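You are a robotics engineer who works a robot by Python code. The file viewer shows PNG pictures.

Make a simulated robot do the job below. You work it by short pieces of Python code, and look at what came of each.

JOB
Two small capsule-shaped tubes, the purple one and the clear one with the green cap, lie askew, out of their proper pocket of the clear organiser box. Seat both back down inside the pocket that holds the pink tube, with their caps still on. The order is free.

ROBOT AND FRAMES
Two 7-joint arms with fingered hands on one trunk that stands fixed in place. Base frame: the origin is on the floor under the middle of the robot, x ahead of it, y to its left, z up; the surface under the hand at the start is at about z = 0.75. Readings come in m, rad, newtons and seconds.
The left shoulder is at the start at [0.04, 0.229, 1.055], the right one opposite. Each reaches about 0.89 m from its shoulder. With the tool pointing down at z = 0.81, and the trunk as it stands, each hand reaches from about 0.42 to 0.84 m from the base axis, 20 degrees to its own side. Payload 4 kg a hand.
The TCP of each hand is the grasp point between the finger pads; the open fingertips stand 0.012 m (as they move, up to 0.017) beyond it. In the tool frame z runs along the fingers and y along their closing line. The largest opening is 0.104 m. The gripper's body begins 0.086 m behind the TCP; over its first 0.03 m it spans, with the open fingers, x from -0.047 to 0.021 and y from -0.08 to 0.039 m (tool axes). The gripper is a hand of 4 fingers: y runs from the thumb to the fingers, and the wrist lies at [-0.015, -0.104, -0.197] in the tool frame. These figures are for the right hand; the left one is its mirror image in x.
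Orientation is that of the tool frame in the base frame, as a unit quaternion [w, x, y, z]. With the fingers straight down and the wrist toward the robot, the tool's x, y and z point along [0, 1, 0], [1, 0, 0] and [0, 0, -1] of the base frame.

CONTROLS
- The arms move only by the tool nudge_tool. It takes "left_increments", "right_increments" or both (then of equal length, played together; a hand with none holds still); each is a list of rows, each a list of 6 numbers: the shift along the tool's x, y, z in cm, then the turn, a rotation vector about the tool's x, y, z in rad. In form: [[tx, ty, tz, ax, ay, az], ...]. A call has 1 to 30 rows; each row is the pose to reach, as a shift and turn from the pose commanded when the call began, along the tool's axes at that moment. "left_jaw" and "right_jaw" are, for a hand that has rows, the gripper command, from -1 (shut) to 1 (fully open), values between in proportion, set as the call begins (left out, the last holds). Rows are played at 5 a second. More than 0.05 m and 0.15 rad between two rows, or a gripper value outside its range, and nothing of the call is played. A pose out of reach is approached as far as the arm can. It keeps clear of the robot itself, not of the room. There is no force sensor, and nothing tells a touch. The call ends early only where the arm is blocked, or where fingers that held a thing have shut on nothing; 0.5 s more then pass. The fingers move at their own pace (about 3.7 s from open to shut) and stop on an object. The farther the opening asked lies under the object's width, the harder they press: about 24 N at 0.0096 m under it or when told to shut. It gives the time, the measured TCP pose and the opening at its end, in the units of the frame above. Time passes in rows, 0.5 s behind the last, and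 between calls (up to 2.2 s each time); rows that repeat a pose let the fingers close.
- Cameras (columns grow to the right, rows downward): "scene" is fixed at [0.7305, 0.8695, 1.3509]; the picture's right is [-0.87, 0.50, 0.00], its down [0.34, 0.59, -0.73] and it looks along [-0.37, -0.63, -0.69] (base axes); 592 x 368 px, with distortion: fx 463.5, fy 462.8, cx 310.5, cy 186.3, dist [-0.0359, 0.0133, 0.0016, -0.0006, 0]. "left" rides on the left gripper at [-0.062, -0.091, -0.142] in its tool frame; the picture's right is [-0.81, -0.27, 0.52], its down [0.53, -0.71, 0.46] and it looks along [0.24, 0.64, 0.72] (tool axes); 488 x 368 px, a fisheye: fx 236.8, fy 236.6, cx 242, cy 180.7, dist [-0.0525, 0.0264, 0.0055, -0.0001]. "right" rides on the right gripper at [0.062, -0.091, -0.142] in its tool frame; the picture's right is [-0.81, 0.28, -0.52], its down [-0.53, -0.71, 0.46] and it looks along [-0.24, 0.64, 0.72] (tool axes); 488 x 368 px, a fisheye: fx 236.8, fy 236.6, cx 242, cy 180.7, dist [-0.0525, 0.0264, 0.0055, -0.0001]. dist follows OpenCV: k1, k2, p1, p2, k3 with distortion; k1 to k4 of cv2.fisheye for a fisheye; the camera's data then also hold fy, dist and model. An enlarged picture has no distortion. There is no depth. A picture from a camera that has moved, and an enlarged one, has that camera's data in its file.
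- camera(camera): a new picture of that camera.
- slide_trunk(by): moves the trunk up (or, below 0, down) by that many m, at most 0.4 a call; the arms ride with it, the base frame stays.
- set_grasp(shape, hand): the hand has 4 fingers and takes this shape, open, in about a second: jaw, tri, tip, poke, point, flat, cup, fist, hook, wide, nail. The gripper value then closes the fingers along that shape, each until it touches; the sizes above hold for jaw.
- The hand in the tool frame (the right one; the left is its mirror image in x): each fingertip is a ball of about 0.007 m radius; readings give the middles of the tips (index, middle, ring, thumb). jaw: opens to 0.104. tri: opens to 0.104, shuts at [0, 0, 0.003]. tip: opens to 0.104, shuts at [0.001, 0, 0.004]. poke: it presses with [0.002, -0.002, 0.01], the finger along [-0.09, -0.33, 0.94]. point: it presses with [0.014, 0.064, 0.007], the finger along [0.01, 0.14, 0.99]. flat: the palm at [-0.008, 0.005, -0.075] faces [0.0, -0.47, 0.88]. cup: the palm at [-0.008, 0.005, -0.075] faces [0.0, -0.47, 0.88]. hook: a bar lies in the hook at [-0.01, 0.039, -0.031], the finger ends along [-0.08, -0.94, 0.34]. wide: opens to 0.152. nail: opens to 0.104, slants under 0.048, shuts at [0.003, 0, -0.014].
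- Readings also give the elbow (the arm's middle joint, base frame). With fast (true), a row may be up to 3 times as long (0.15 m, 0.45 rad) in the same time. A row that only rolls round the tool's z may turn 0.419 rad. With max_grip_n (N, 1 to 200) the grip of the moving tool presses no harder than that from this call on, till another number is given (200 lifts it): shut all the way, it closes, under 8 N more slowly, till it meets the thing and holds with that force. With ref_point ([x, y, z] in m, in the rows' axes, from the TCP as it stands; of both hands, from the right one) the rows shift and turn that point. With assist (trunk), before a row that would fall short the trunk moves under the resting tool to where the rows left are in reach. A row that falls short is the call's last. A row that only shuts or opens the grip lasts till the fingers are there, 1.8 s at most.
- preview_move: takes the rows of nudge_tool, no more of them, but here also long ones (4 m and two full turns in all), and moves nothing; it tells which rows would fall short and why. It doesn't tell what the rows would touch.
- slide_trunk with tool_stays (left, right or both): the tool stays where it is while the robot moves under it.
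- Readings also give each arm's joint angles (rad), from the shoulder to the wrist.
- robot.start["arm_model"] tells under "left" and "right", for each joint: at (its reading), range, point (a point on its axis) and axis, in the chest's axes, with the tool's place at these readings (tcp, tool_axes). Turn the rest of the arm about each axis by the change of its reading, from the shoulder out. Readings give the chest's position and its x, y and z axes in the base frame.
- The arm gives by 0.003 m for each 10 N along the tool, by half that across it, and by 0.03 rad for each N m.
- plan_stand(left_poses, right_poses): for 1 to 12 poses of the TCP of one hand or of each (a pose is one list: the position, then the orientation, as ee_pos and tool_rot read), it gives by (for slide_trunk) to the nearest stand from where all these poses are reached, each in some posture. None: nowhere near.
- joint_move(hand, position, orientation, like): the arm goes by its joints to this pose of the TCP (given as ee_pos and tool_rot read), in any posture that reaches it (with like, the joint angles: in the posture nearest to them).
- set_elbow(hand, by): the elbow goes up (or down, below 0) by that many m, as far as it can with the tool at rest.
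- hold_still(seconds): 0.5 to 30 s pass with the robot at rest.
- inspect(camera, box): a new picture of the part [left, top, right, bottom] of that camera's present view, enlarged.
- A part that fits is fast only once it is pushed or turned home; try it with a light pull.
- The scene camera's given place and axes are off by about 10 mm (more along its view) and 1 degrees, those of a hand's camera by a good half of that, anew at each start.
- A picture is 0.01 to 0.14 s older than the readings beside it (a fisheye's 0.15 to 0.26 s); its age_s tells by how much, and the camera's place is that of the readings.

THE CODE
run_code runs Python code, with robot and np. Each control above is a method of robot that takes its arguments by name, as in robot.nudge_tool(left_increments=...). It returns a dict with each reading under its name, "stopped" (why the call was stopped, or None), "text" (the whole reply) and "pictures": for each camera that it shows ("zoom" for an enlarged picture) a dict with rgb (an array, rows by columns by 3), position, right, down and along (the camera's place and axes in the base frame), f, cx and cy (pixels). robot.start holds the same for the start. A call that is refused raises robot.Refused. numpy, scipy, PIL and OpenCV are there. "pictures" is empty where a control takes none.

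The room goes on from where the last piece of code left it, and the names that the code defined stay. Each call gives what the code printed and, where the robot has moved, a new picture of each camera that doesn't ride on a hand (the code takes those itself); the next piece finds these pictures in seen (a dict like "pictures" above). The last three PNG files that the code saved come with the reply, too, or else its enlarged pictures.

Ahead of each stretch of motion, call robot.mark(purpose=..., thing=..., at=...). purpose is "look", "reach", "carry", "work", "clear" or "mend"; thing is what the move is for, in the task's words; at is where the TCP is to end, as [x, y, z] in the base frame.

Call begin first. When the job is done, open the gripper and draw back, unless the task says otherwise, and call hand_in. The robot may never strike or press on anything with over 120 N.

Request:
begin()

```text
The code runs in /workdir/runs/start0.
t: 0.0
left_ee_pos: [0.3548, 0.5157, 0.9813]
left_tool_rot: [-0.002, 0.707, 0.707, 0.0]
left_gripper_width: 0.1034
left_shape: jaw
left_fingertips: [[-0.006, 0.058, 0.0028], [0.0109, 0.0591, 0.0034], [0.0278, 0.0592, -0.0005], [0.0003, -0.0595, 0.0022]]
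left_joint angles: [-0.506, 1.213, 1.22, 2.105, 1.466, -1.67, 0.195]
left_elbow: [0.0046, 0.5635, 0.9671]
right_ee_pos: [0.5008, 0.0998, 0.9347]
right_tool_rot: [0.0, 0.708, 0.706, 0.0]
right_gripper_width: 0.1039
right_shape: jaw
right_fingertips: [[0.006, 0.0583, 0.0028], [-0.0109, 0.0593, 0.0041], [-0.0281, 0.0595, 0.0007], [0.0003, -0.0588, 0.0024]]
right_joint angles: [1.841, 0.098, -1.6, 1.749, -1.963, 1.576, -1.485]
right_elbow: [0.373, -0.2331, 1.1436]
trunk travel left (down, up): [-0.26, 0.247]
chest position: [0.0143, 0.0006, 1.0544]
chest axes: [[0.9999, -0.0002, -0.0134], [0.0002, 1.0, -0.0001], [0.0134, 0.0001, 0.9999]]
at 0 s; pictures: scene
```

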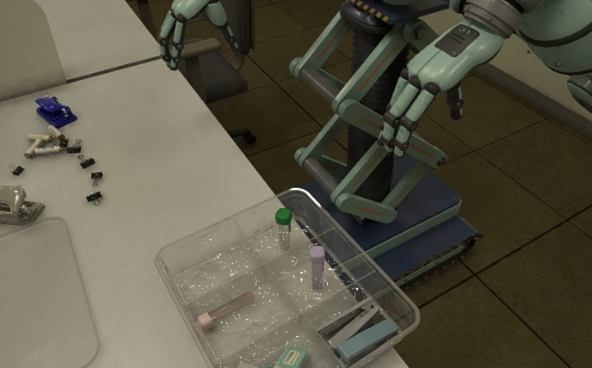

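```python
from PIL import Image
import cv2
print(robot.start.keys())
print({k:v for k,v in robot.start['pictures']['scene'].items() if k!='rgb'})
r=robot.inspect(camera='scene',box=[140,170,440,368]);Z=r['pictures']['zoom'];print({k:v for k,v in Z.items() if k!='rgb'},Z['rgb'].shape)
Image.fromarray(Z['rgb']).save('a.png')
for c in ['left','right']:
    r=robot.camera(camera=c);p=r['pictures'][c];print({k:v for k,v in p.items() if k!='rgb'})
    Image.fromarray(p['rgb']).resize((976,736),Image.LANCZOS).save(c+'.png')
print(robot.start['arm_model'])
```

```text
dict_keys(['stopped', 'text', 't', 'left_ee_pos', 'left_tool_rot', 'left_gripper_width', 'left_shape', 'left_fingertips', 'left_joint angles', 'left_elbow', 'right_ee_pos', 'right_tool_rot', 'right_gripper_width', 'right_shape', 'right_fingertips', 'right_joint angles', 'right_elbow', 'trunk travel left (down, up)', 'chest position', 'chest axes', 'pictures', 'arm_model'])
{'position': array([0.7305, 0.8695, 1.3509]), 'right': array([-0.8651,  0.5015,  0.    ]), 'down': array([ 0.3437,  0.5928, -0.7283]), 'along': array([-0.3653, -0.6301, -0.6853]), 'f': 463.5, 'cx': 310.5, 'cy': 186.3, 'fy': 462.8, 'dist': array([-0.0359,  0.0133,  0.0016, -0.0006,  0.    ]), 'model': 'radial', 'age_s': 0.071}
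{'position': array([0.7305, 0.8695, 1.3509]), 'right': array([-0.8651,  0.5015,  0.    ]), 'down': array([ 0.3437,  0.5928, -0.7283]), 'along': array([-0.3653, -0.6301, -0.6853]), 'f': 866.2, 'cx': 334.5, 'cy': 30.7, 'age_s': 0.071} (373, 592, 3)
{'position': array([0.2658, 0.4532, 1.1233]), 'right': array([-0.2748, -0.8108, -0.5169]), 'down': array([-0.7147,  0.5318, -0.4542]), 'along': array([ 0.6432,  0.2447, -0.7256]), 'f': 236.8, 'cx': 242.0, 'cy': 180.7, 'fy': 236.6, 'dist': array([-0.0525,  0.0264,  0.0055, -0.0001]), 'model': 'fisheye', 'age_s': 0.232}
{'position': array([0.4091, 0.1626, 1.0781]), 'right': array([ 0.273 , -0.8103,  0.5185]), 'down': array([-0.7144, -0.5317, -0.4549]), 'along': array([ 0.6443, -0.2462, -0.7241]), 'f': 236.8, 'cx': 242.0, 'cy': 180.7, 'fy': 236.6, 'dist': array([-0.0525,  0.0264,  0.0055, -0.0001]), 'model': 'fisheye', 'age_s': 0.207}
{'left': {'at': [-0.50545, 1.2137, 1.22051, 2.10504, 1.46625, -1.67115, 0.19583], 'range': [[-1.15192, 2.96706], [-0.40143, 2.56563], [-2.56563, 2.56563], [0.03491, 2.51327], [-2.86234, 2.86234], [-2.00713, 2.00713], [-3.00197, 3.00197]], 'point': [[0.0259, 0.1579, 0.0007], [0.0259, 0.2288, 0.0007], [0.0088, 0.3257, -0.0311], [-0.0092, 0.5616, -0.0868], [0.0685, 0.5716, -0.0162], [0.2192, 0.5299, 0.1307], [0.2534, 0.53, 0.0877]], 'axis': [[0.0, -1.0, -0.0001], [0.8813, 0.0, -0.4725], [0.1652, -0.9369, 0.3081], [0.676, -0.1199, -0.7271], [-0.7022, 0.1944, -0.6849], [-0.1518, -0.9808, -0.1228], [-0.6218, -0.0019, 0.7832]], 'slides': [False, False, False, False, False, False, False], 'tcp': [0.3286, 0.5153, -0.0638], 'tool_axes': [[-0.0006, 1.0, 0.0019], [0.9997, 0.0005, 0.0252], [0.0252, 0.002, -0.9997]]}, 'right': {'at': [1.84115, 0.09774, -1.59977, 1.74847, -1.96332, 1.57568, -1.48475], 'range': [[-1.15192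, 2.96706], [-0.40143, 2.56563], [-2.56563, 2.56563], [0.03491, 2.51327], [-2.86234, 2.86234], [-2.00713, 2.00713], [-3.00197, 3.00197]], 'point': [[0.0259, -0.158, 0.0007], [0.0259, -0.229, 0.0007], [0.1246, -0.239, 0.0295], [0.3582, -0.2323, 0.0966], [0.3804, -0.1293, 0.1], [0.3656, 0.0844, 0.0893], [0.3999, 0.0844, 0.0463]], 'axis': [[0.0, -1.0, -0.0001], [0.2799, 0.0001, -0.96], [0.9555, -0.0976, 0.2785], [-0.2771, 0.0287, 0.9604], [-0.0688, 0.9964, -0.0496], [-0.7795, -0.0847, -0.6206], [0.6229, -0.0009, -0.7823]], 'slides': [False, False, False, False, False, False, False], 'tcp': [0.4753, 0.0993, -0.1051], 'tool_axes': [[0.0015, 1.0, 0.0], [0.9996, -0.0015, 0.0267], [0.0267, 0.0, -0.9996]]}}
at 0 s; pictures: a.png, left.png, right.png
```

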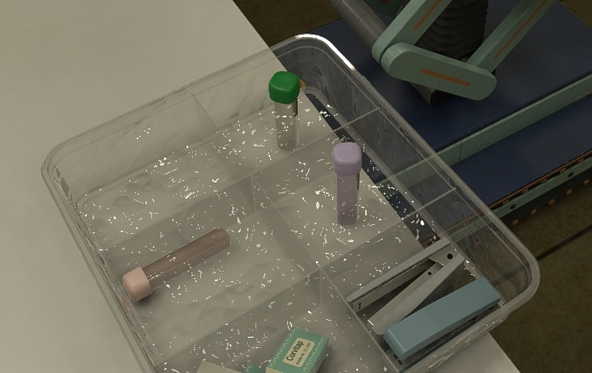

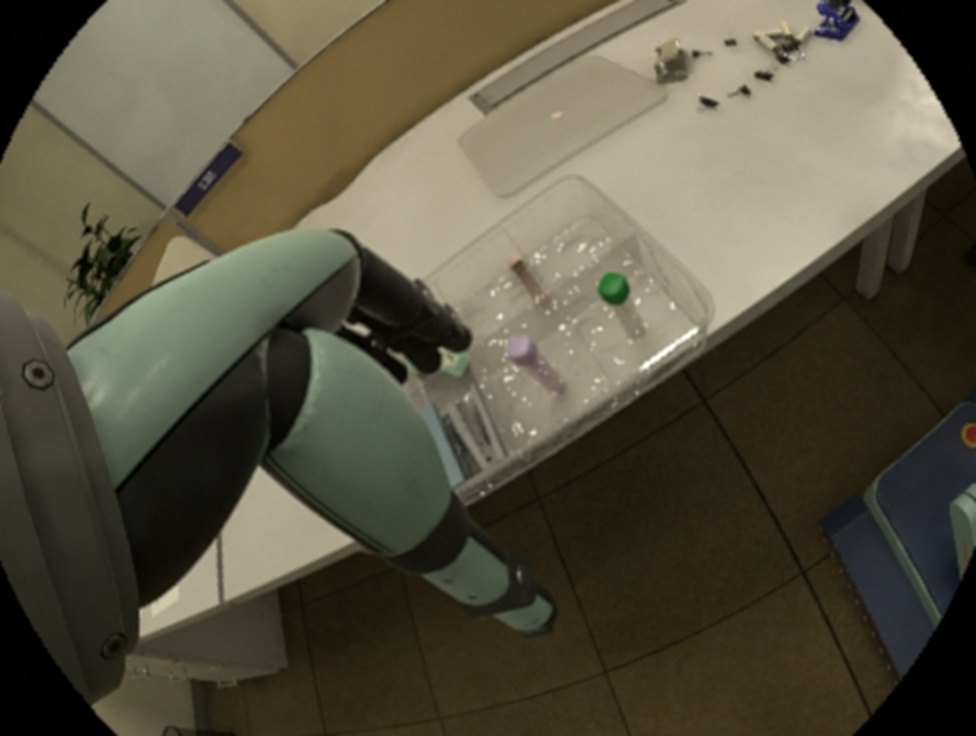

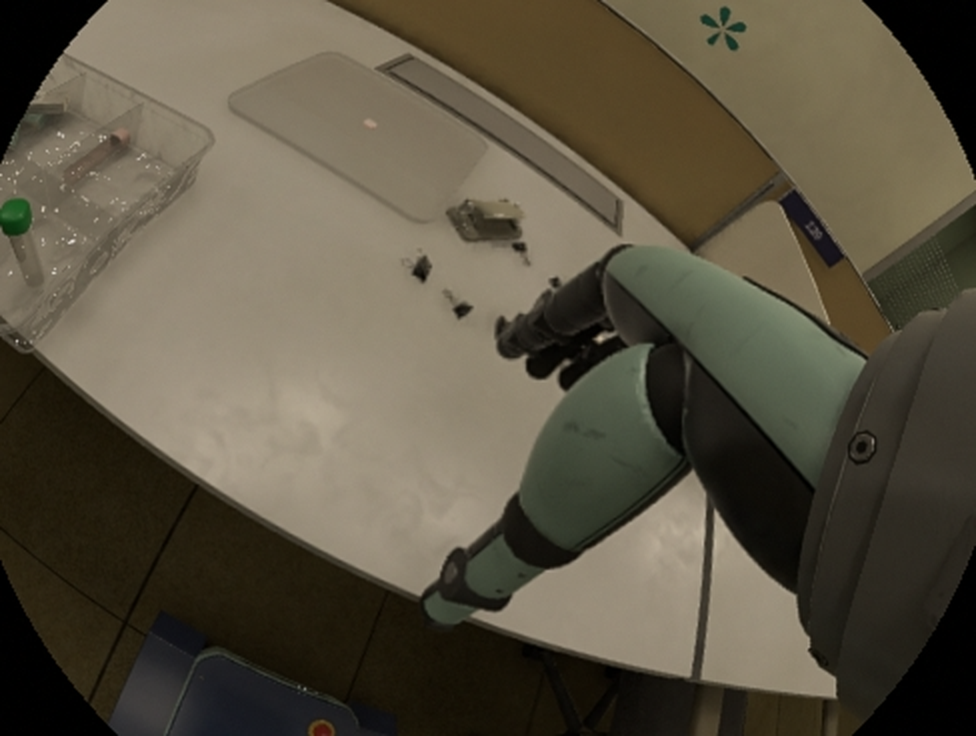

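```python
S={}
def zoom(c,box,name,scale=2):
    r=robot.inspect(camera=c,box=box);Z=r['pictures']['zoom'];S[name]=Z
    im=Image.fromarray(Z['rgb']);im=im.resize((im.width*scale,im.height*scale),Image.LANCZOS);im.save(name+'.png');Z['scale']=scale
    print(name,im.size,{k:v for k,v in Z.items() if k!='rgb'})
    return Z
zoom('scene',[240,190,380,310],'s1')
zoom('left',[220,80,370,240],'l1')
zoom('right',[0,20,120,180],'r1')
```

```text
s1 (1184, 746) {'position': array([0.7305, 0.8695, 1.3509]), 'right': array([-0.8651,  0.5015,  0.    ]), 'down': array([ 0.3437,  0.5928, -0.7283]), 'along': array([-0.3653, -0.6301, -0.6853]), 'f': 1436.6, 'cx': 297.4, 'cy': -11.6, 'age_s': 0.071, 'scale': 2}
l1 (976, 976) {'position': array([0.2658, 0.4532, 1.1233]), 'right': array([-0.2748, -0.8108, -0.5169]), 'down': array([-0.7147,  0.5318, -0.4542]), 'along': array([ 0.6432,  0.2447, -0.7256]), 'f': 600.2, 'cx': 74.9, 'cy': 313.2, 'age_s': 0.232, 'scale': 2}
r1 (976, 976) {'position': array([0.4091, 0.1626, 1.0781]), 'right': array([ 0.273 , -0.8103,  0.5185]), 'down': array([-0.7144, -0.5317, -0.4549]), 'along': array([ 0.6443, -0.2462, -0.7241]), 'f': 227.9, 'cx': 488.6, 'cy': 488.6, 'age_s': 0.207, 'scale': 2}
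at 0 s; pictures: s1.png, l1.png, r1.png
```

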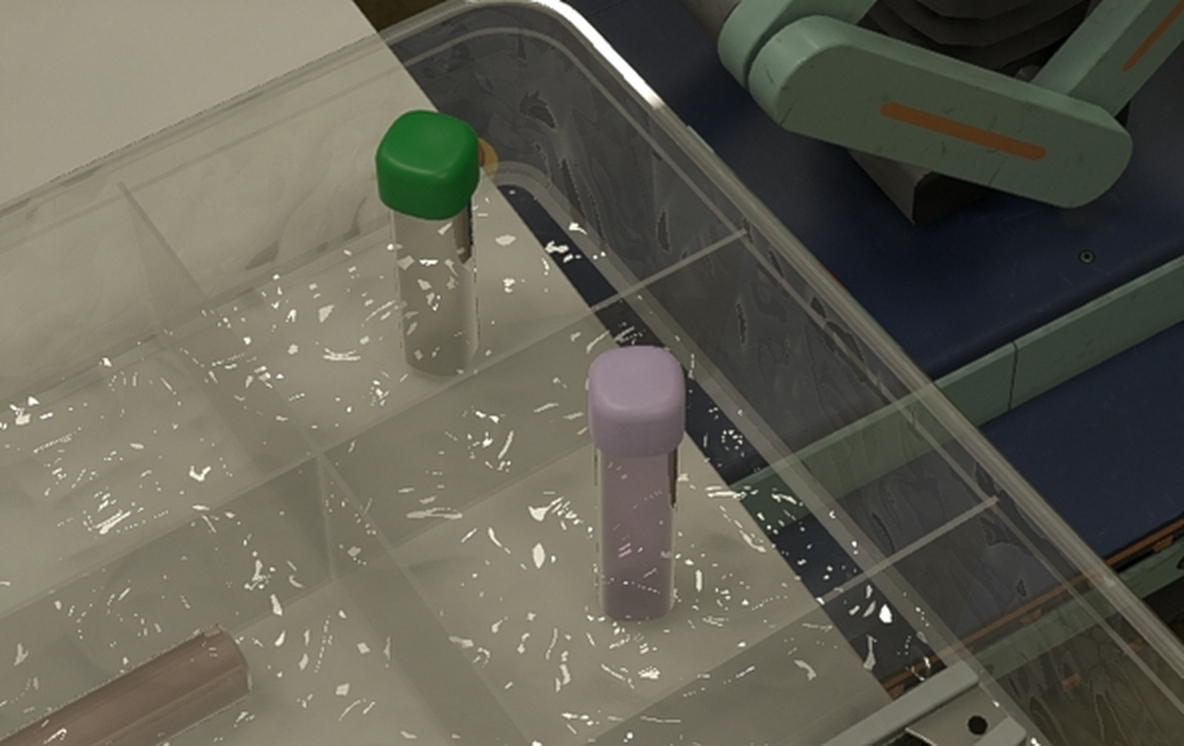

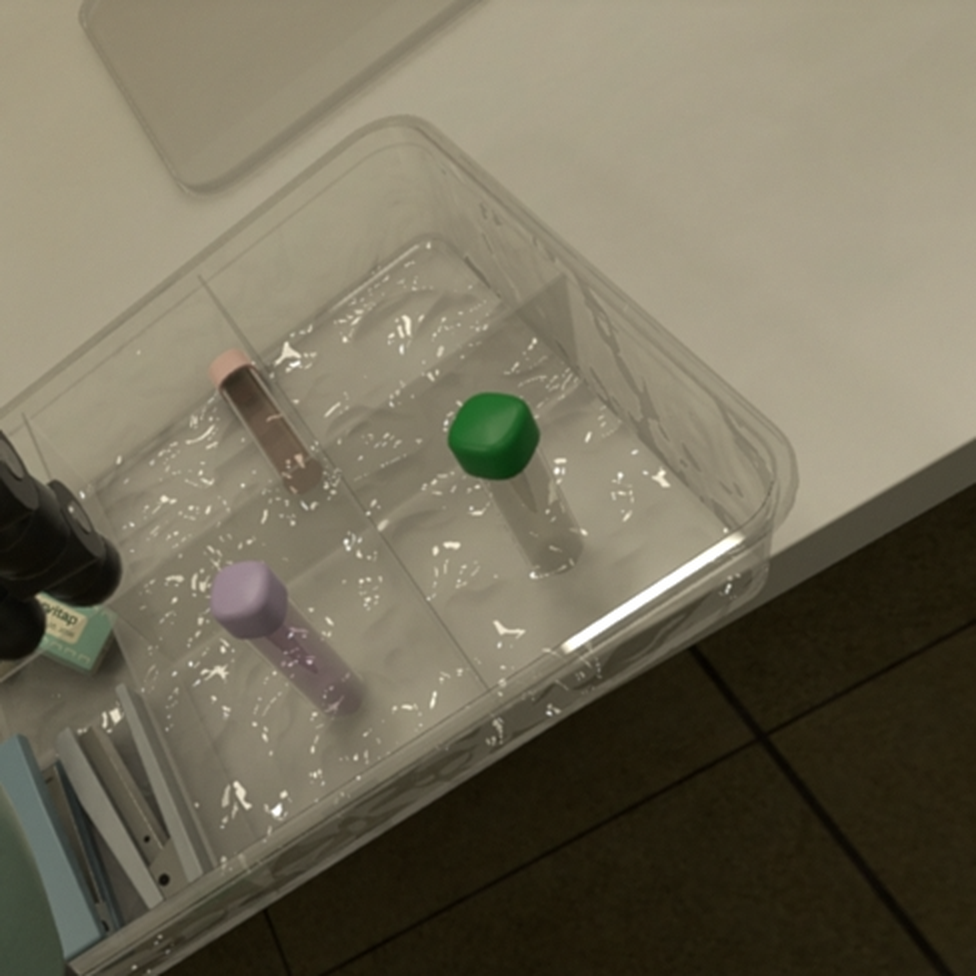

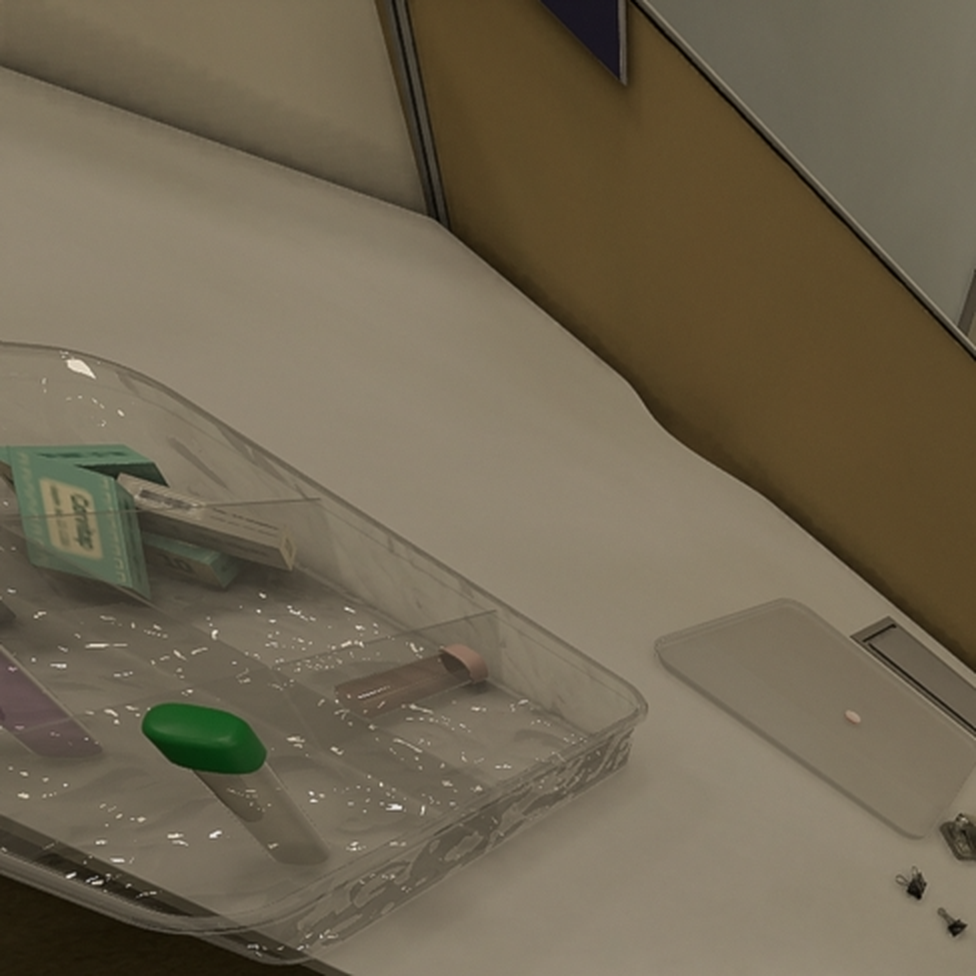

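```python
def ray(name,u,v):
    Z=S[name];s=Z['scale'];u=(u+0.5)/s-0.5;v=(v+0.5)/s-0.5
    d=Z['along']+Z['right']*(u-Z['cx'])/Z['f']+Z['down']*(v-Z['cy'])/Z['f']
    return np.array(Z['position']),d/np.linalg.norm(d)
def tri(*obs):
    A=np.zeros((3,3));b=np.zeros(3);R=[ray(*o) for o in obs]
    for p,d in R:
        M=np.eye(3)-np.outer(d,d);A+=M;b+=M@p
    x=np.linalg.solve(A,b)
    return x.round(4),[round(float(np.linalg.norm(np.cross(x-p,d))),4) for p,d in R]
def onz(name,u,v,z):
    p,d=ray(name,u,v);return (p+d*(z-p[2])/d[2]).round(4)
def proj(name,X):
    Z=S[name];s=Z['scale'];d=np.array(X)-Z['position'];w=d@Z['along']
    return ((Z['cx']+Z['f']*(d@Z['right'])/w+0.5)*s-0.5,(Z['cy']+Z['f']*(d@Z['down'])/w+0.5)*s-0.5)
print('green top',tri(('s1',428,143),('l1',487,421),('r1',190,722)))
print('green bot',tri(('s1',440,352),('l1',553,550),('r1',298,850)))
print('purple top',tri(('s1',637,378),('l1',240,588)))
print('purple bot',tri(('s1',637,598),('l1',338,695),('r1',70,745)))
print('cross top',tri(('s1',318,455),('l1',377,527)))
print('div1 near top',tri(('s1',745,232),('l1',489,690)))
print('div1 far top',tri(('l1',202,277),('r1',496,610)))
print('div2 far top',tri(('l1',24,413),('r1',320,498)))
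print('long div end',tri(('s1',121,183),('l1',565,274)))
print('pink bottom',tri(('s1',232,660),('l1',305,478),('r1',350,700)))
print('pink cap',tri(('l1',230,368),('r1',466,664)))
zoom('scene',[150,230,340,368],'s2')
zoom('left',[225,105,305,185],'l2')
zoom('scene',[260,195,340,295],'s3')
```

```text
green top (array([0.517 , 0.4251, 0.8319]), [0.0033, 0.0018, 0.0043])
green bot (array([0.5177, 0.4264, 0.753 ]), [0.0033, 0.0019, 0.0046])
purple top (array([0.5142, 0.5167, 0.8358]), [0.0008, 0.0008])
purple bot (array([0.5131, 0.5177, 0.7504]), [0.0013, 0.0033, 0.0039])
cross top (array([0.565 , 0.4661, 0.7738]), [0.0112, 0.0112])
div1 near top (array([0.4538, 0.4685, 0.8051]), [0.0004, 0.0004])
div1 far top (array([0.6959, 0.4808, 0.8041]), [0.0033, 0.0033])
div2 far top (array([0.6922, 0.5786, 0.8033]), [0.0043, 0.0043])
long div end (array([0.583 , 0.3722, 0.8022]), [0.0013, 0.0013])
pink bottom (array([0.6074, 0.49  , 0.7597]), [0.0033, 0.0019, 0.0049])
pink cap (array([0.6775, 0.4924, 0.7658]), [0.006, 0.006])
s2 (1184, 746) {'position': array([0.7305, 0.8695, 1.3509]), 'right': array([-0.8651,  0.5015,  0.    ]), 'down': array([ 0.3437,  0.5928, -0.7283]), 'along': array([-0.3653, -0.6301, -0.6853]), 'f': 1241.5, 'cx': 472.7, 'cy': -117.4, 'age_s': 0.071, 'scale': 2}
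l2 (976, 976) {'position': array([0.2658, 0.4532, 1.1233]), 'right': array([-0.2748, -0.8108, -0.5169]), 'down': array([-0.7147,  0.5318, -0.4542]), 'along': array([ 0.6432,  0.2447, -0.7256]), 'f': 1350.6, 'cx': 101.6, 'cy': 462.9, 'age_s': 0.232, 'scale': 2}
s3 (1184, 746) {'position': array([0.7305, 0.8695, 1.3509]), 'right': array([-0.8651,  0.5015,  0.    ]), 'down': array([ 0.3437,  0.5928, -0.7283]), 'along': array([-0.3653, -0.6301, -0.6853]), 'f': 1724.9, 'cx': 335.0, 'cy': -32.6, 'age_s': 0.071, 'scale': 2}
at 0 s; pictures: s2.png, l2.png, s3.png
```

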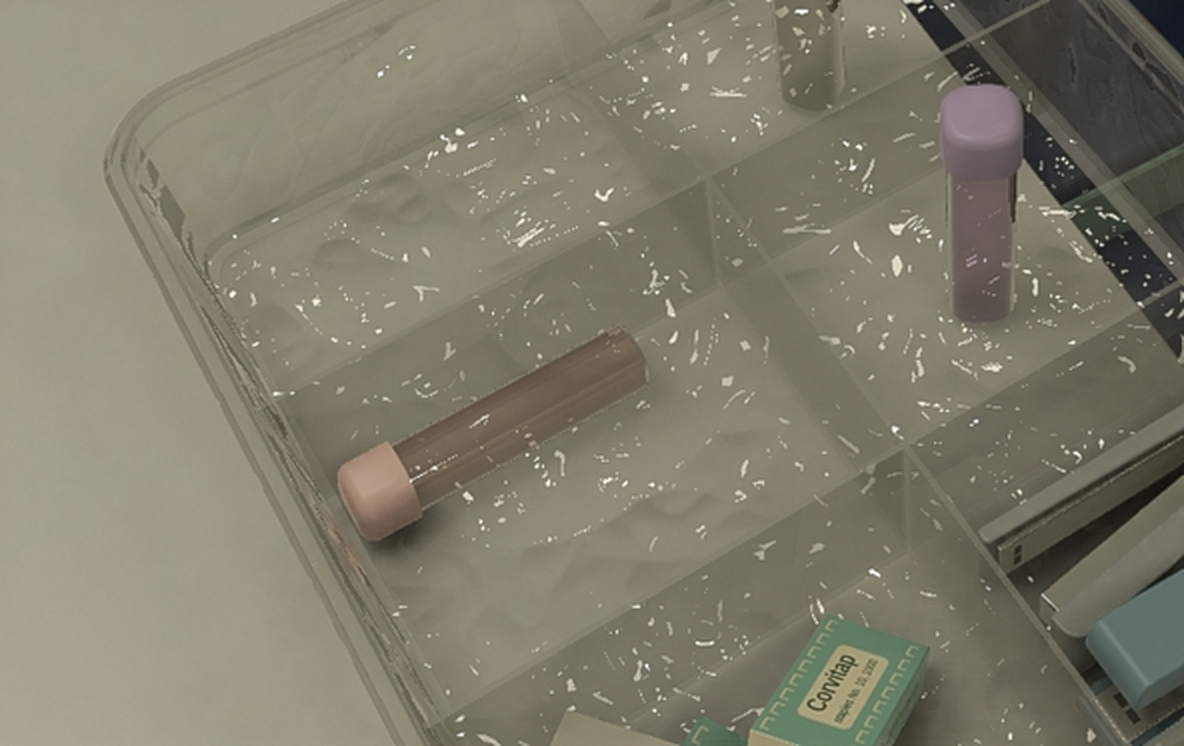

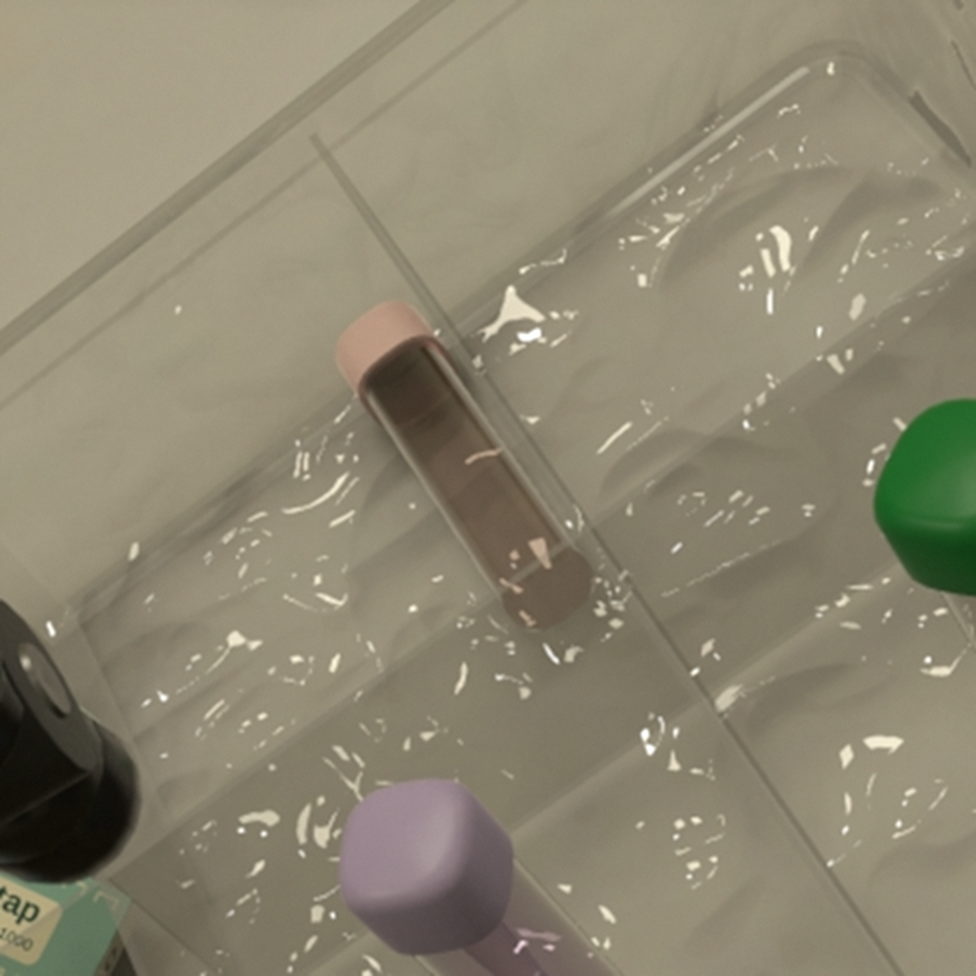

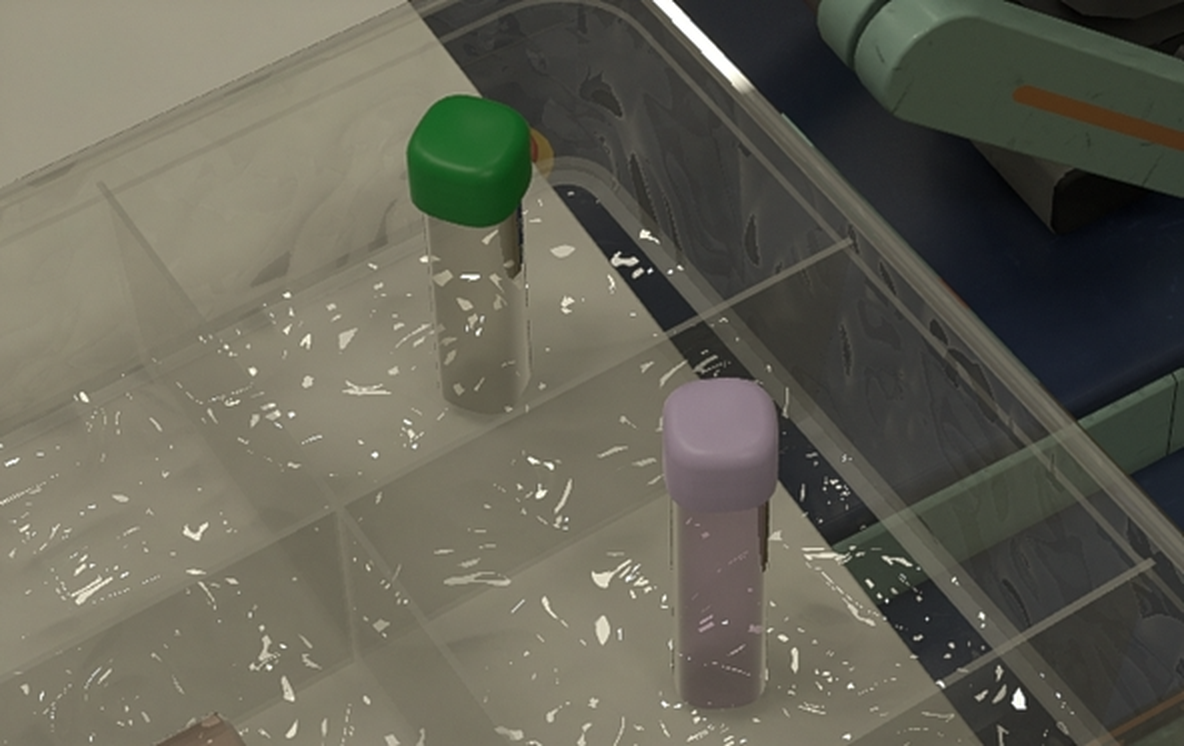

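```python
zoom('scene',[340,0,560,170],'s4')
zoom('scene',[130,0,270,90],'s5')
zoom('left',[150,100,330,330],'l3')
print(robot.start['text'])
```

```text
s4 (1184, 746) {'position': array([0.7305, 0.8695, 1.3509]), 'right': array([-0.8651,  0.5015,  0.    ]), 'down': array([ 0.3437,  0.5928, -0.7283]), 'along': array([-0.3653, -0.6301, -0.6853]), 'f': 996.3, 'cx': -8.5, 'cy': 408.2, 'age_s': 0.071, 'scale': 2}
s5 (1184, 746) {'position': array([0.7305, 0.8695, 1.3509]), 'right': array([-0.8651,  0.5015,  0.    ]), 'down': array([ 0.3437,  0.5928, -0.7283]), 'along': array([-0.3653, -0.6301, -0.6853]), 'f': 1876.9, 'cx': 747.5, 'cy': 764.8, 'age_s': 0.071, 'scale': 2}
l3 (976, 976) {'position': array([0.2658, 0.4532, 1.1233]), 'right': array([-0.2748, -0.8108, -0.5169]), 'down': array([-0.7147,  0.5318, -0.4542]), 'along': array([ 0.6432,  0.2447, -0.7256]), 'f': 412.0, 'cx': 248.9, 'cy': 156.7, 'age_s': 0.232, 'scale': 2}
t: 0.0
left_ee_pos: [0.3548, 0.5157, 0.9813]
left_tool_rot: [-0.002, 0.707, 0.707, 0.0]
left_gripper_width: 0.1034
left_shape: jaw
left_fingertips: [[-0.006, 0.058, 0.0028], [0.0109, 0.0591, 0.0034], [0.0278, 0.0592, -0.0005], [0.0003, -0.0595, 0.0022]]
left_joint angles: [-0.506, 1.213, 1.22, 2.105, 1.466, -1.67, 0.195]
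left_elbow: [0.0046, 0.5635, 0.9671]
right_ee_pos: [0.5008, 0.0998, 0.9347]
right_tool_rot: [0.0, 0.708, 0.706, 0.0]
right_gripper_width: 0.1039
right_shape: jaw
right_fingertips: [[0.006, 0.0583, 0.0028], [-0.0109, 0.0593, 0.0041], [-0.0281, 0.0595, 0.0007], [0.0003, -0.0588, 0.0024]]
right_joint angles: [1.841, 0.098, -1.6, 1.749, -1.963, 1.576, -1.485]
right_elbow: [0.373, -0.2331, 1.1436]
trunk travel left (down, up): [-0.26, 0.247]
chest position: [0.0143, 0.0006, 1.0544]
chest axes: [[0.9999, -0.0002, -0.0134], [0.0002, 1.0, -0.0001], [0.0134, 0.0001, 0.9999]]
at 0 s; pictures: s4.png, s5.png, l3.png
```

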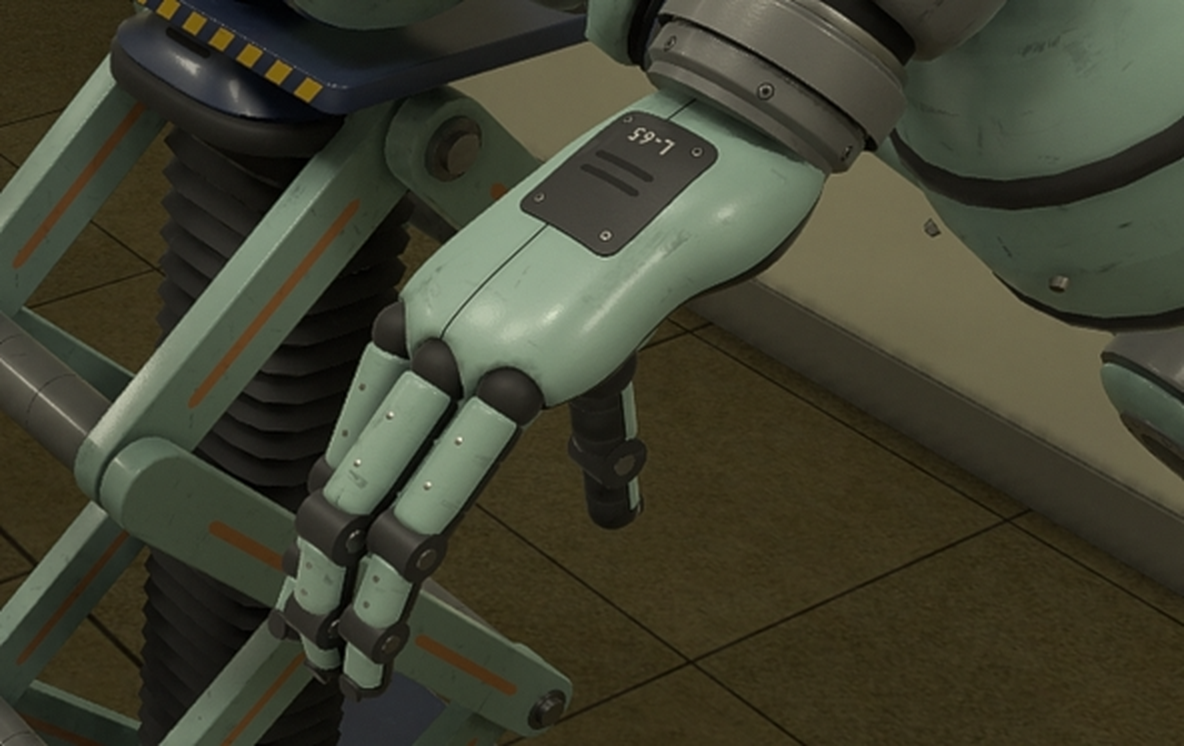

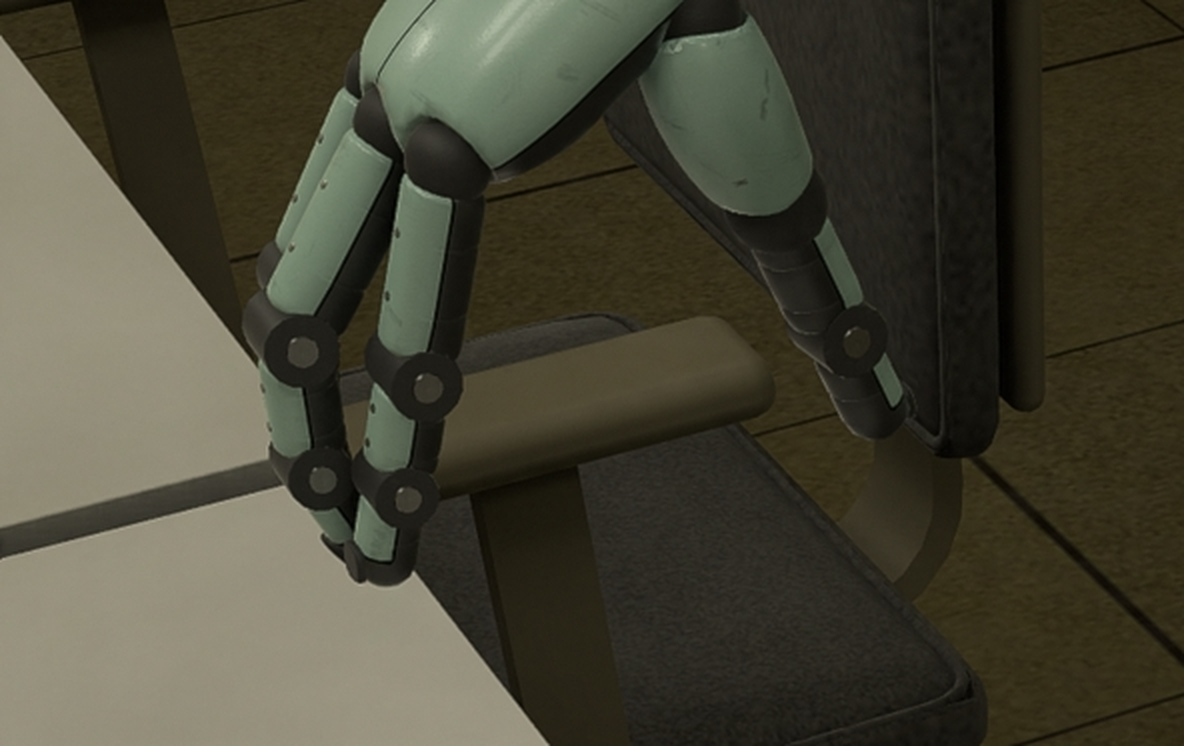

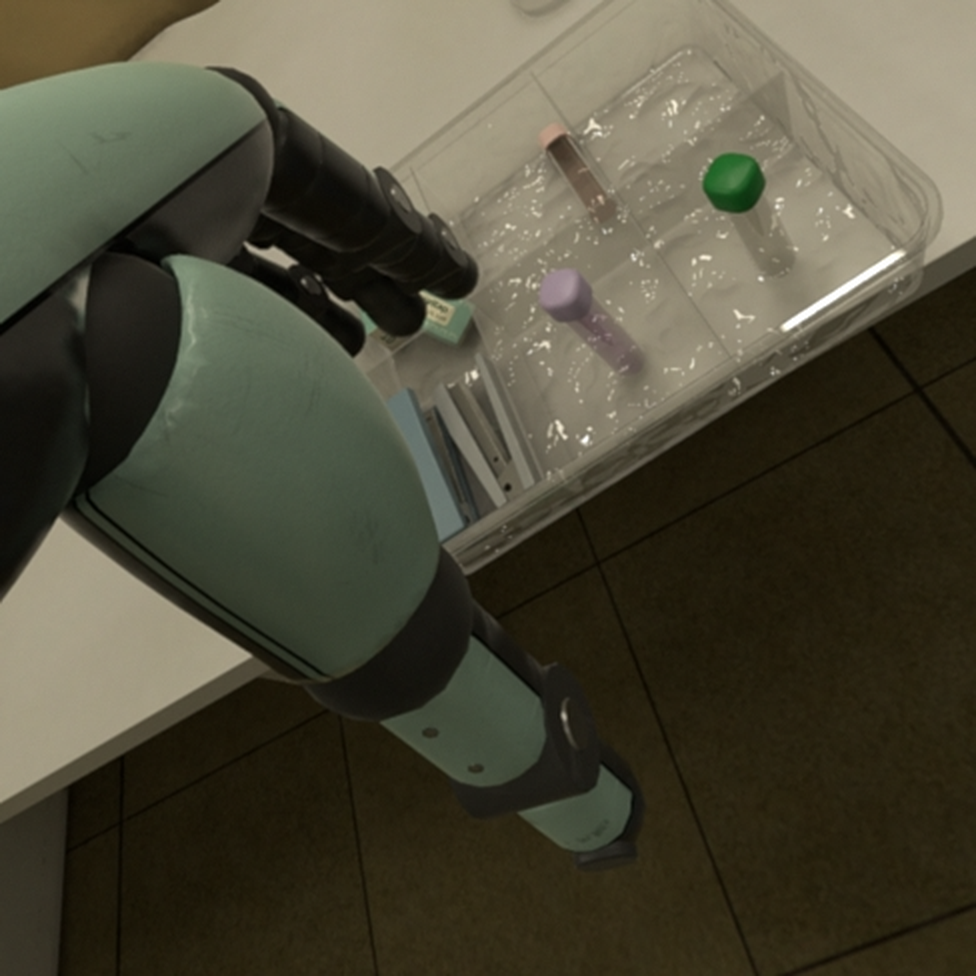

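```python
from scipy.spatial.transform import Rotation as Rot, Slerp
from scipy.optimize import least_squares
np.set_printoptions(precision=4,suppress=True,linewidth=160)
for nm,pts in [('cross1 top',[('s1',318,455),('s2',708,180)]),('cross2 top',[('s2',903,447)]),('div1 far',[('s2',275,395),('l1',202,277),('l2',313,135),('r1',496,610)]),('div2 far',[('s2',430,715),('l1',24,413),('r1',320,498)]),('div1 near',[('s1',745,232),('l1',489,690)]),('div2 near',[('s1',997,500)]),('long end',[('s1',121,183),('l1',565,274)])]:
    print(nm,[onz(*p,0.804) for p in pts])
print('floor cross1',onz('s2',720,285,0.752),'cross2',onz('s2',908,552,0.752))
print('floor far div2',onz('l2',72,605,0.752))
print('pink',onz('s2',355,503,0.763),onz('s2',632,358,0.762),onz('l2',545,588,0.762))
print('purple w',np.linalg.norm(onz('s3',664,430,0.83)-onz('s3',778,430,0.83)),np.linalg.norm(onz('s3',670,530,0.81)-onz('s3',770,530,0.81)))
print('green w',np.linalg.norm(onz('s3',407,160,0.83)-onz('s3',531,160,0.83)),np.linalg.norm(onz('s3',425,240,0.81)-onz('s3',524,240,0.81)))
M=robot.start['arm_model']['left']
q0=np.array(M['at']);lim=np.array(M['range']);P=np.array(M['point']);AX=np.array(M['axis'])
chp=np.array(robot.start['chest position']);chR=np.array(robot.start['chest axes']).T
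def fk(q,dz=0,full=False):
    R=np.eye(3);t=np.zeros(3);pts=[]
    for i in range(7):
        pts.append(chp+[0,0,dz]+chR@(R@P[i]+t))
        Ri=Rot.from_rotvec(AX[i]/np.linalg.norm(AX[i])*(q[i]-q0[i])).as_matrix()
        t=t+R@(P[i]-Ri@P[i]);R=R@Ri
    p=chp+[0,0,dz]+chR@(R@np.array(M['tcp'])+t);Rt=chR@R@np.array(M['tool_axes']).T
    return (p,Rt,np.array(pts)) if full else (p,Rt)
print(fk(q0,full=True))
def q2R(q): return Rot.from_quat([q[1],q[2],q[3],q[0]]).as_matrix()
def R2q(R):
    q=Rot.from_matrix(R).as_quat();return [float(q[3]),float(q[0]),float(q[1]),float(q[2])]
print(q2R(robot.start['left_tool_rot']))
for e in [0.035,0.2,0.4,0.6,0.8,1.0]:
    q=q0.copy();q[3]=e;pts=fk(q,full=True)[2];print(e,np.linalg.norm(pts[5]-pts[1]))
```

```text
cross1 top [array([0.5781, 0.4762, 0.804 ]), array([0.5779, 0.4769, 0.804 ])]
cross2 top [array([0.5723, 0.5753, 0.804 ])]
div1 far [array([0.7026, 0.4826, 0.804 ]), array([0.7014, 0.4816, 0.804 ]), array([0.7038, 0.4824, 0.804 ]), array([0.6914, 0.4773, 0.804 ])]
div2 far [array([0.6998, 0.5814, 0.804 ]), array([0.6983, 0.5805, 0.804 ]), array([0.6856, 0.5716, 0.804 ])]
div1 near [array([0.4534, 0.4673, 0.804 ]), array([0.4541, 0.4688, 0.804 ])]
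div2 near [array([0.4471, 0.5671, 0.804 ])]
long end [array([0.5837, 0.3723, 0.804 ]), array([0.58  , 0.3738, 0.804 ])]
floor cross1 [0.577 0.475 0.752] cross2 [0.5714 0.5752 0.752 ]
floor far div2 [0.6918 0.5801 0.752 ]
pink [0.6931 0.4956 0.763 ] [0.6113 0.491  0.762 ] [0.6094 0.4904 0.762 ]
purple w 0.021781643647805868 0.01931269012851391
green w 0.025539185578244167 0.02070193227696394
(array([0.3421, 0.5158, 0.9862]), array([[-0.0004,  0.9999,  0.0118],
       [ 1.    ,  0.0003,  0.0019],
       [ 0.0018,  0.0118, -0.9999]]), array([[0.0402, 0.1585, 1.0547],
       [0.0403, 0.2294, 1.0547],
       [0.0227, 0.3263, 1.0232],
       [0.0041, 0.5622, 0.9677],
       [0.0827, 0.5722, 1.0372],
       [0.2353, 0.5305, 1.1821],
       [0.269 , 0.5306, 1.1386]]))
[[ 0.      1.     -0.0028]
 [ 1.      0.      0.0028]
 [ 0.0028 -0.0028 -1.    ]]
0.035 0.6610360359535842
0.2 0.6628567132333181
0.4 0.6590310587167859
0.6 0.6486333284885564
0.8 0.6317680350646304
1.0 0.6086048087411874
at 0 s; pictures: none, as the robot has not moved
```

```python
robot.mark(purpose='reach',thing='purple tube',at=[0.514,0.517,0.808])
r=robot.set_grasp(shape='tip',hand='left');print(r['text']);last=r
zoom('scene',[350,40,500,170],'s6')
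zoom('left',[130,100,310,330],'l4')
```

```text
t: 0.9
left_ee_pos: [0.3545, 0.5156, 0.9808]
left_tool_rot: [-0.002, 0.706, 0.708, 0.0]
left_gripper_width: 0.1029
left_shape: tip
left_fingertips: [[-0.0006, 0.0581, 0.003], [0.0088, -0.0045, -0.0422], [0.0247, -0.0068, -0.0514], [0.0003, -0.0595, 0.0022]]
left_joint angles: [-0.504, 1.213, 1.22, 2.107, 1.464, -1.672, 0.197]
left_elbow: [0.0047, 0.5571, 0.9653]
right_ee_pos: [0.5009, 0.0994, 0.9349]
right_tool_rot: [0.0, 0.708, 0.706, 0.0]
right_gripper_width: 0.1039
right_shape: jaw
right_fingertips: [[0.006, 0.0583, 0.0028], [-0.0109, 0.0593, 0.0041], [-0.0281, 0.0595, 0.0007], [0.0003, -0.0588, 0.0024]]
right_joint angles: [1.841, 0.099, -1.599, 1.749, -1.962, 1.576, -1.487]
right_elbow: [0.3707, -0.2318, 1.1451]
trunk travel left (down, up): [-0.26, 0.247]
chest position: [0.0143, 0.0006, 1.0544]
chest axes: [[0.9999, -0.0002, -0.0134], [0.0002, 1.0, -0.0001], [0.0134, 0.0, 0.9999]]
s6 (1184, 746) {'position': array([0.7305, 0.8695, 1.3509]), 'right': array([-0.8651,  0.5015,  0.    ]), 'down': array([ 0.3437,  0.5928, -0.7283]), 'along': array([-0.3653, -0.6301, -0.6853]), 'f': 1311.5, 'cx': -31.1, 'cy': 419.3, 'age_s': 0.034, 'scale': 2}
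l4 (976, 976) {'position': array([0.2657, 0.453 , 1.1229]), 'right': array([-0.2747, -0.8108, -0.5169]), 'down': array([-0.7156,  0.5314, -0.4532]), 'along': array([ 0.6422,  0.2455, -0.7262]), 'f': 397.7, 'cx': 297.8, 'cy': 156.2, 'age_s': 0.229, 'scale': 2}
at 1 s; pictures: scene, s6.png, l4.png
```

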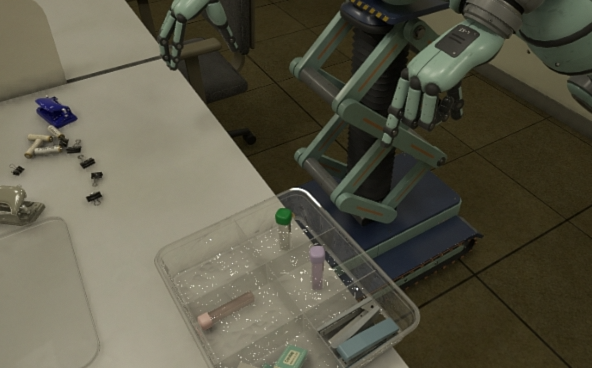

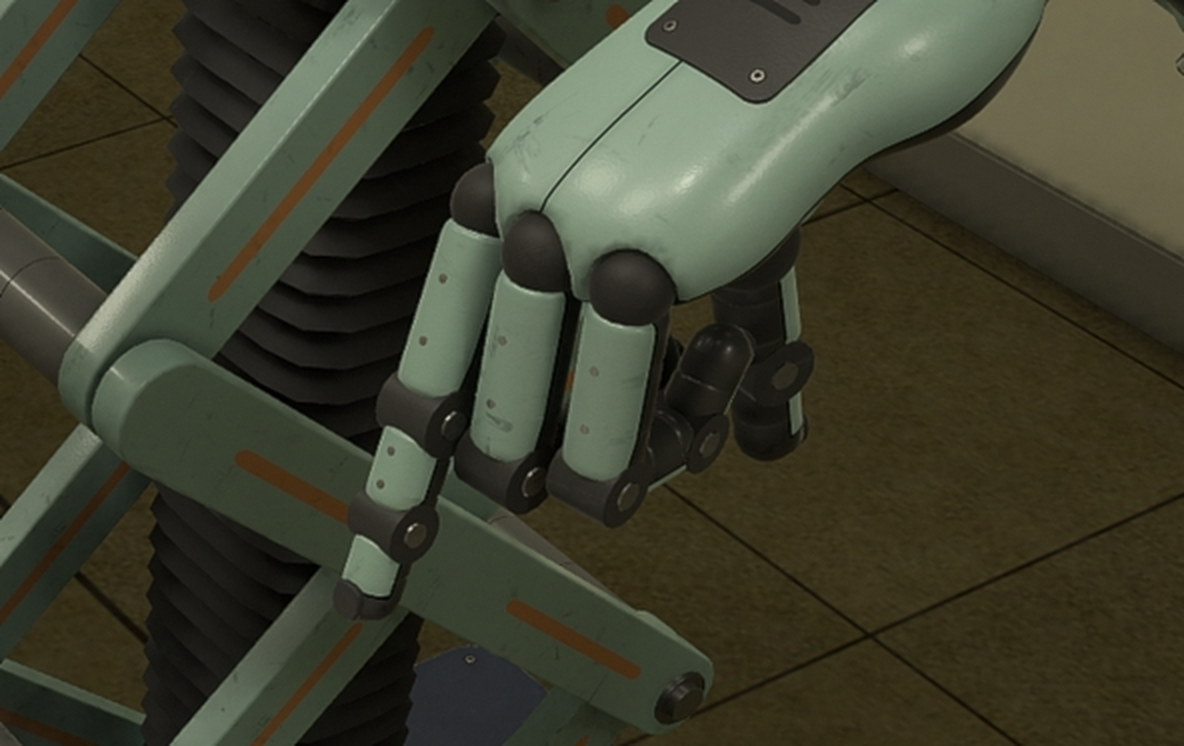

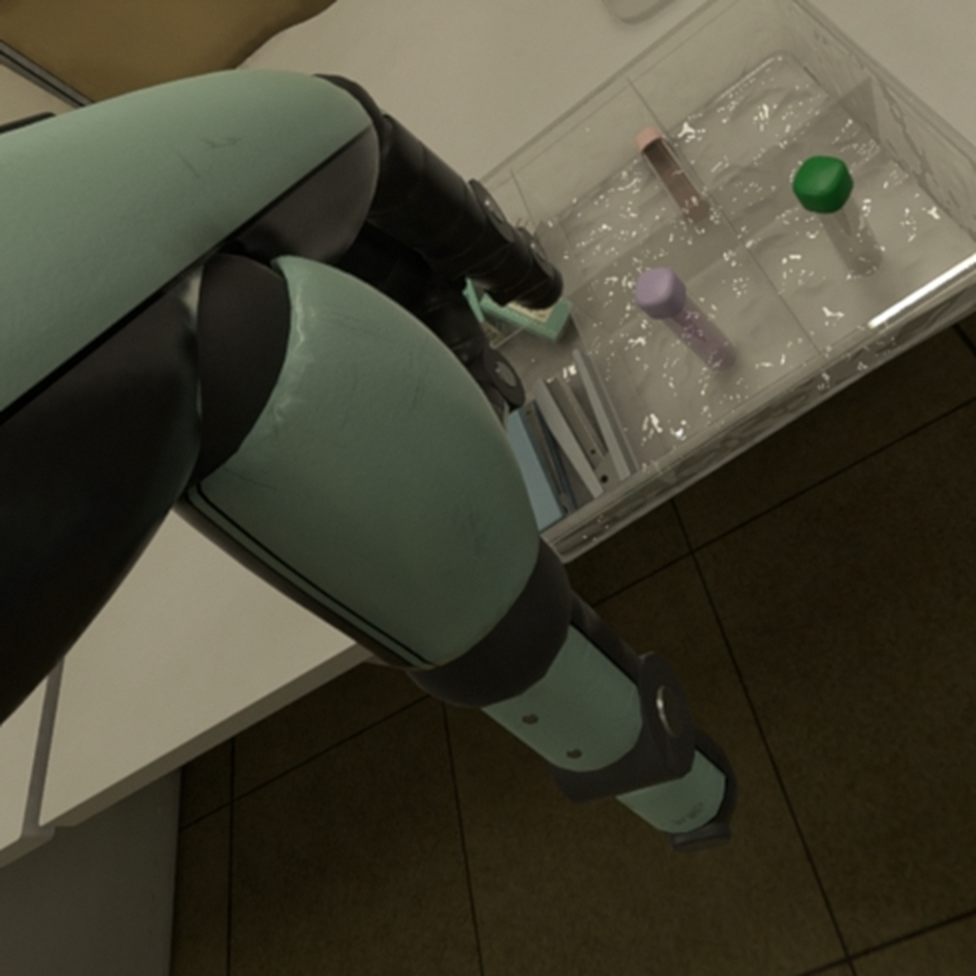

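```python
from PIL import ImageDraw
def pose(r,h='left'): return np.array(r[h+'_ee_pos']),q2R(r[h+'_tool_rot'])
def tips(r,h='left'):
    p,R=pose(r,h);return p+np.array(r[h+'_fingertips'])@R.T
def sph(name,X,rad):
    d=X-S[name]['position'];d/=np.linalg.norm(d);a=np.cross(d,[0.1,0.2,1]);a/=np.linalg.norm(a);b=np.cross(d,a)
    return [proj(name,X+rad*(np.cos(t)*a+np.sin(t)*b)) for t in np.linspace(0,2*np.pi,30)]
def overlay(name,balls=[],lines=[],out=None,gamma=0.7):
    Z=S[name];im=Image.fromarray((255*(Z['rgb']/255.)**gamma).astype(np.uint8));im=im.resize((im.width*Z['scale'],im.height*Z['scale']),Image.LANCZOS);D=ImageDraw.Draw(im)
    for X,rad in balls: D.line(sph(name,np.array(X,float),rad),fill=(255,0,0),width=1)
    for L in lines: D.line([proj(name,x) for x in L],fill=(0,0,255),width=1)
    im.save((out or name+'o')+'.png')
zoom('left',[195,140,295,325],'l5')
zoom('scene',[375,85,475,155],'s7')
overlay('l5',[(t,0.007) for t in tips(last)])
overlay('s7',[(t,0.007) for t in tips(last)])
overlay('s5',[(t,0.007) for t in tips(last,'right')])
```

```text
l5 (976, 976) {'position': array([0.2657, 0.453 , 1.1229]), 'right': array([-0.2747, -0.8108, -0.5169]), 'down': array([-0.7156,  0.5314, -0.4532]), 'along': array([ 0.6422,  0.2455, -0.7262]), 'f': 537.4, 'cx': 235.4, 'cy': 95.3, 'age_s': 0.229, 'scale': 2}
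s7 (1184, 746) {'position': array([0.7305, 0.8695, 1.3509]), 'right': array([-0.8651,  0.5015,  0.    ]), 'down': array([ 0.3437,  0.5928, -0.7283]), 'along': array([-0.3653, -0.6301, -0.6853]), 'f': 2442.2, 'cx': -311.1, 'cy': 538.8, 'age_s': 0.034, 'scale': 2}
at 1 s; pictures: l5o.png, s7o.png, s5o.png
```

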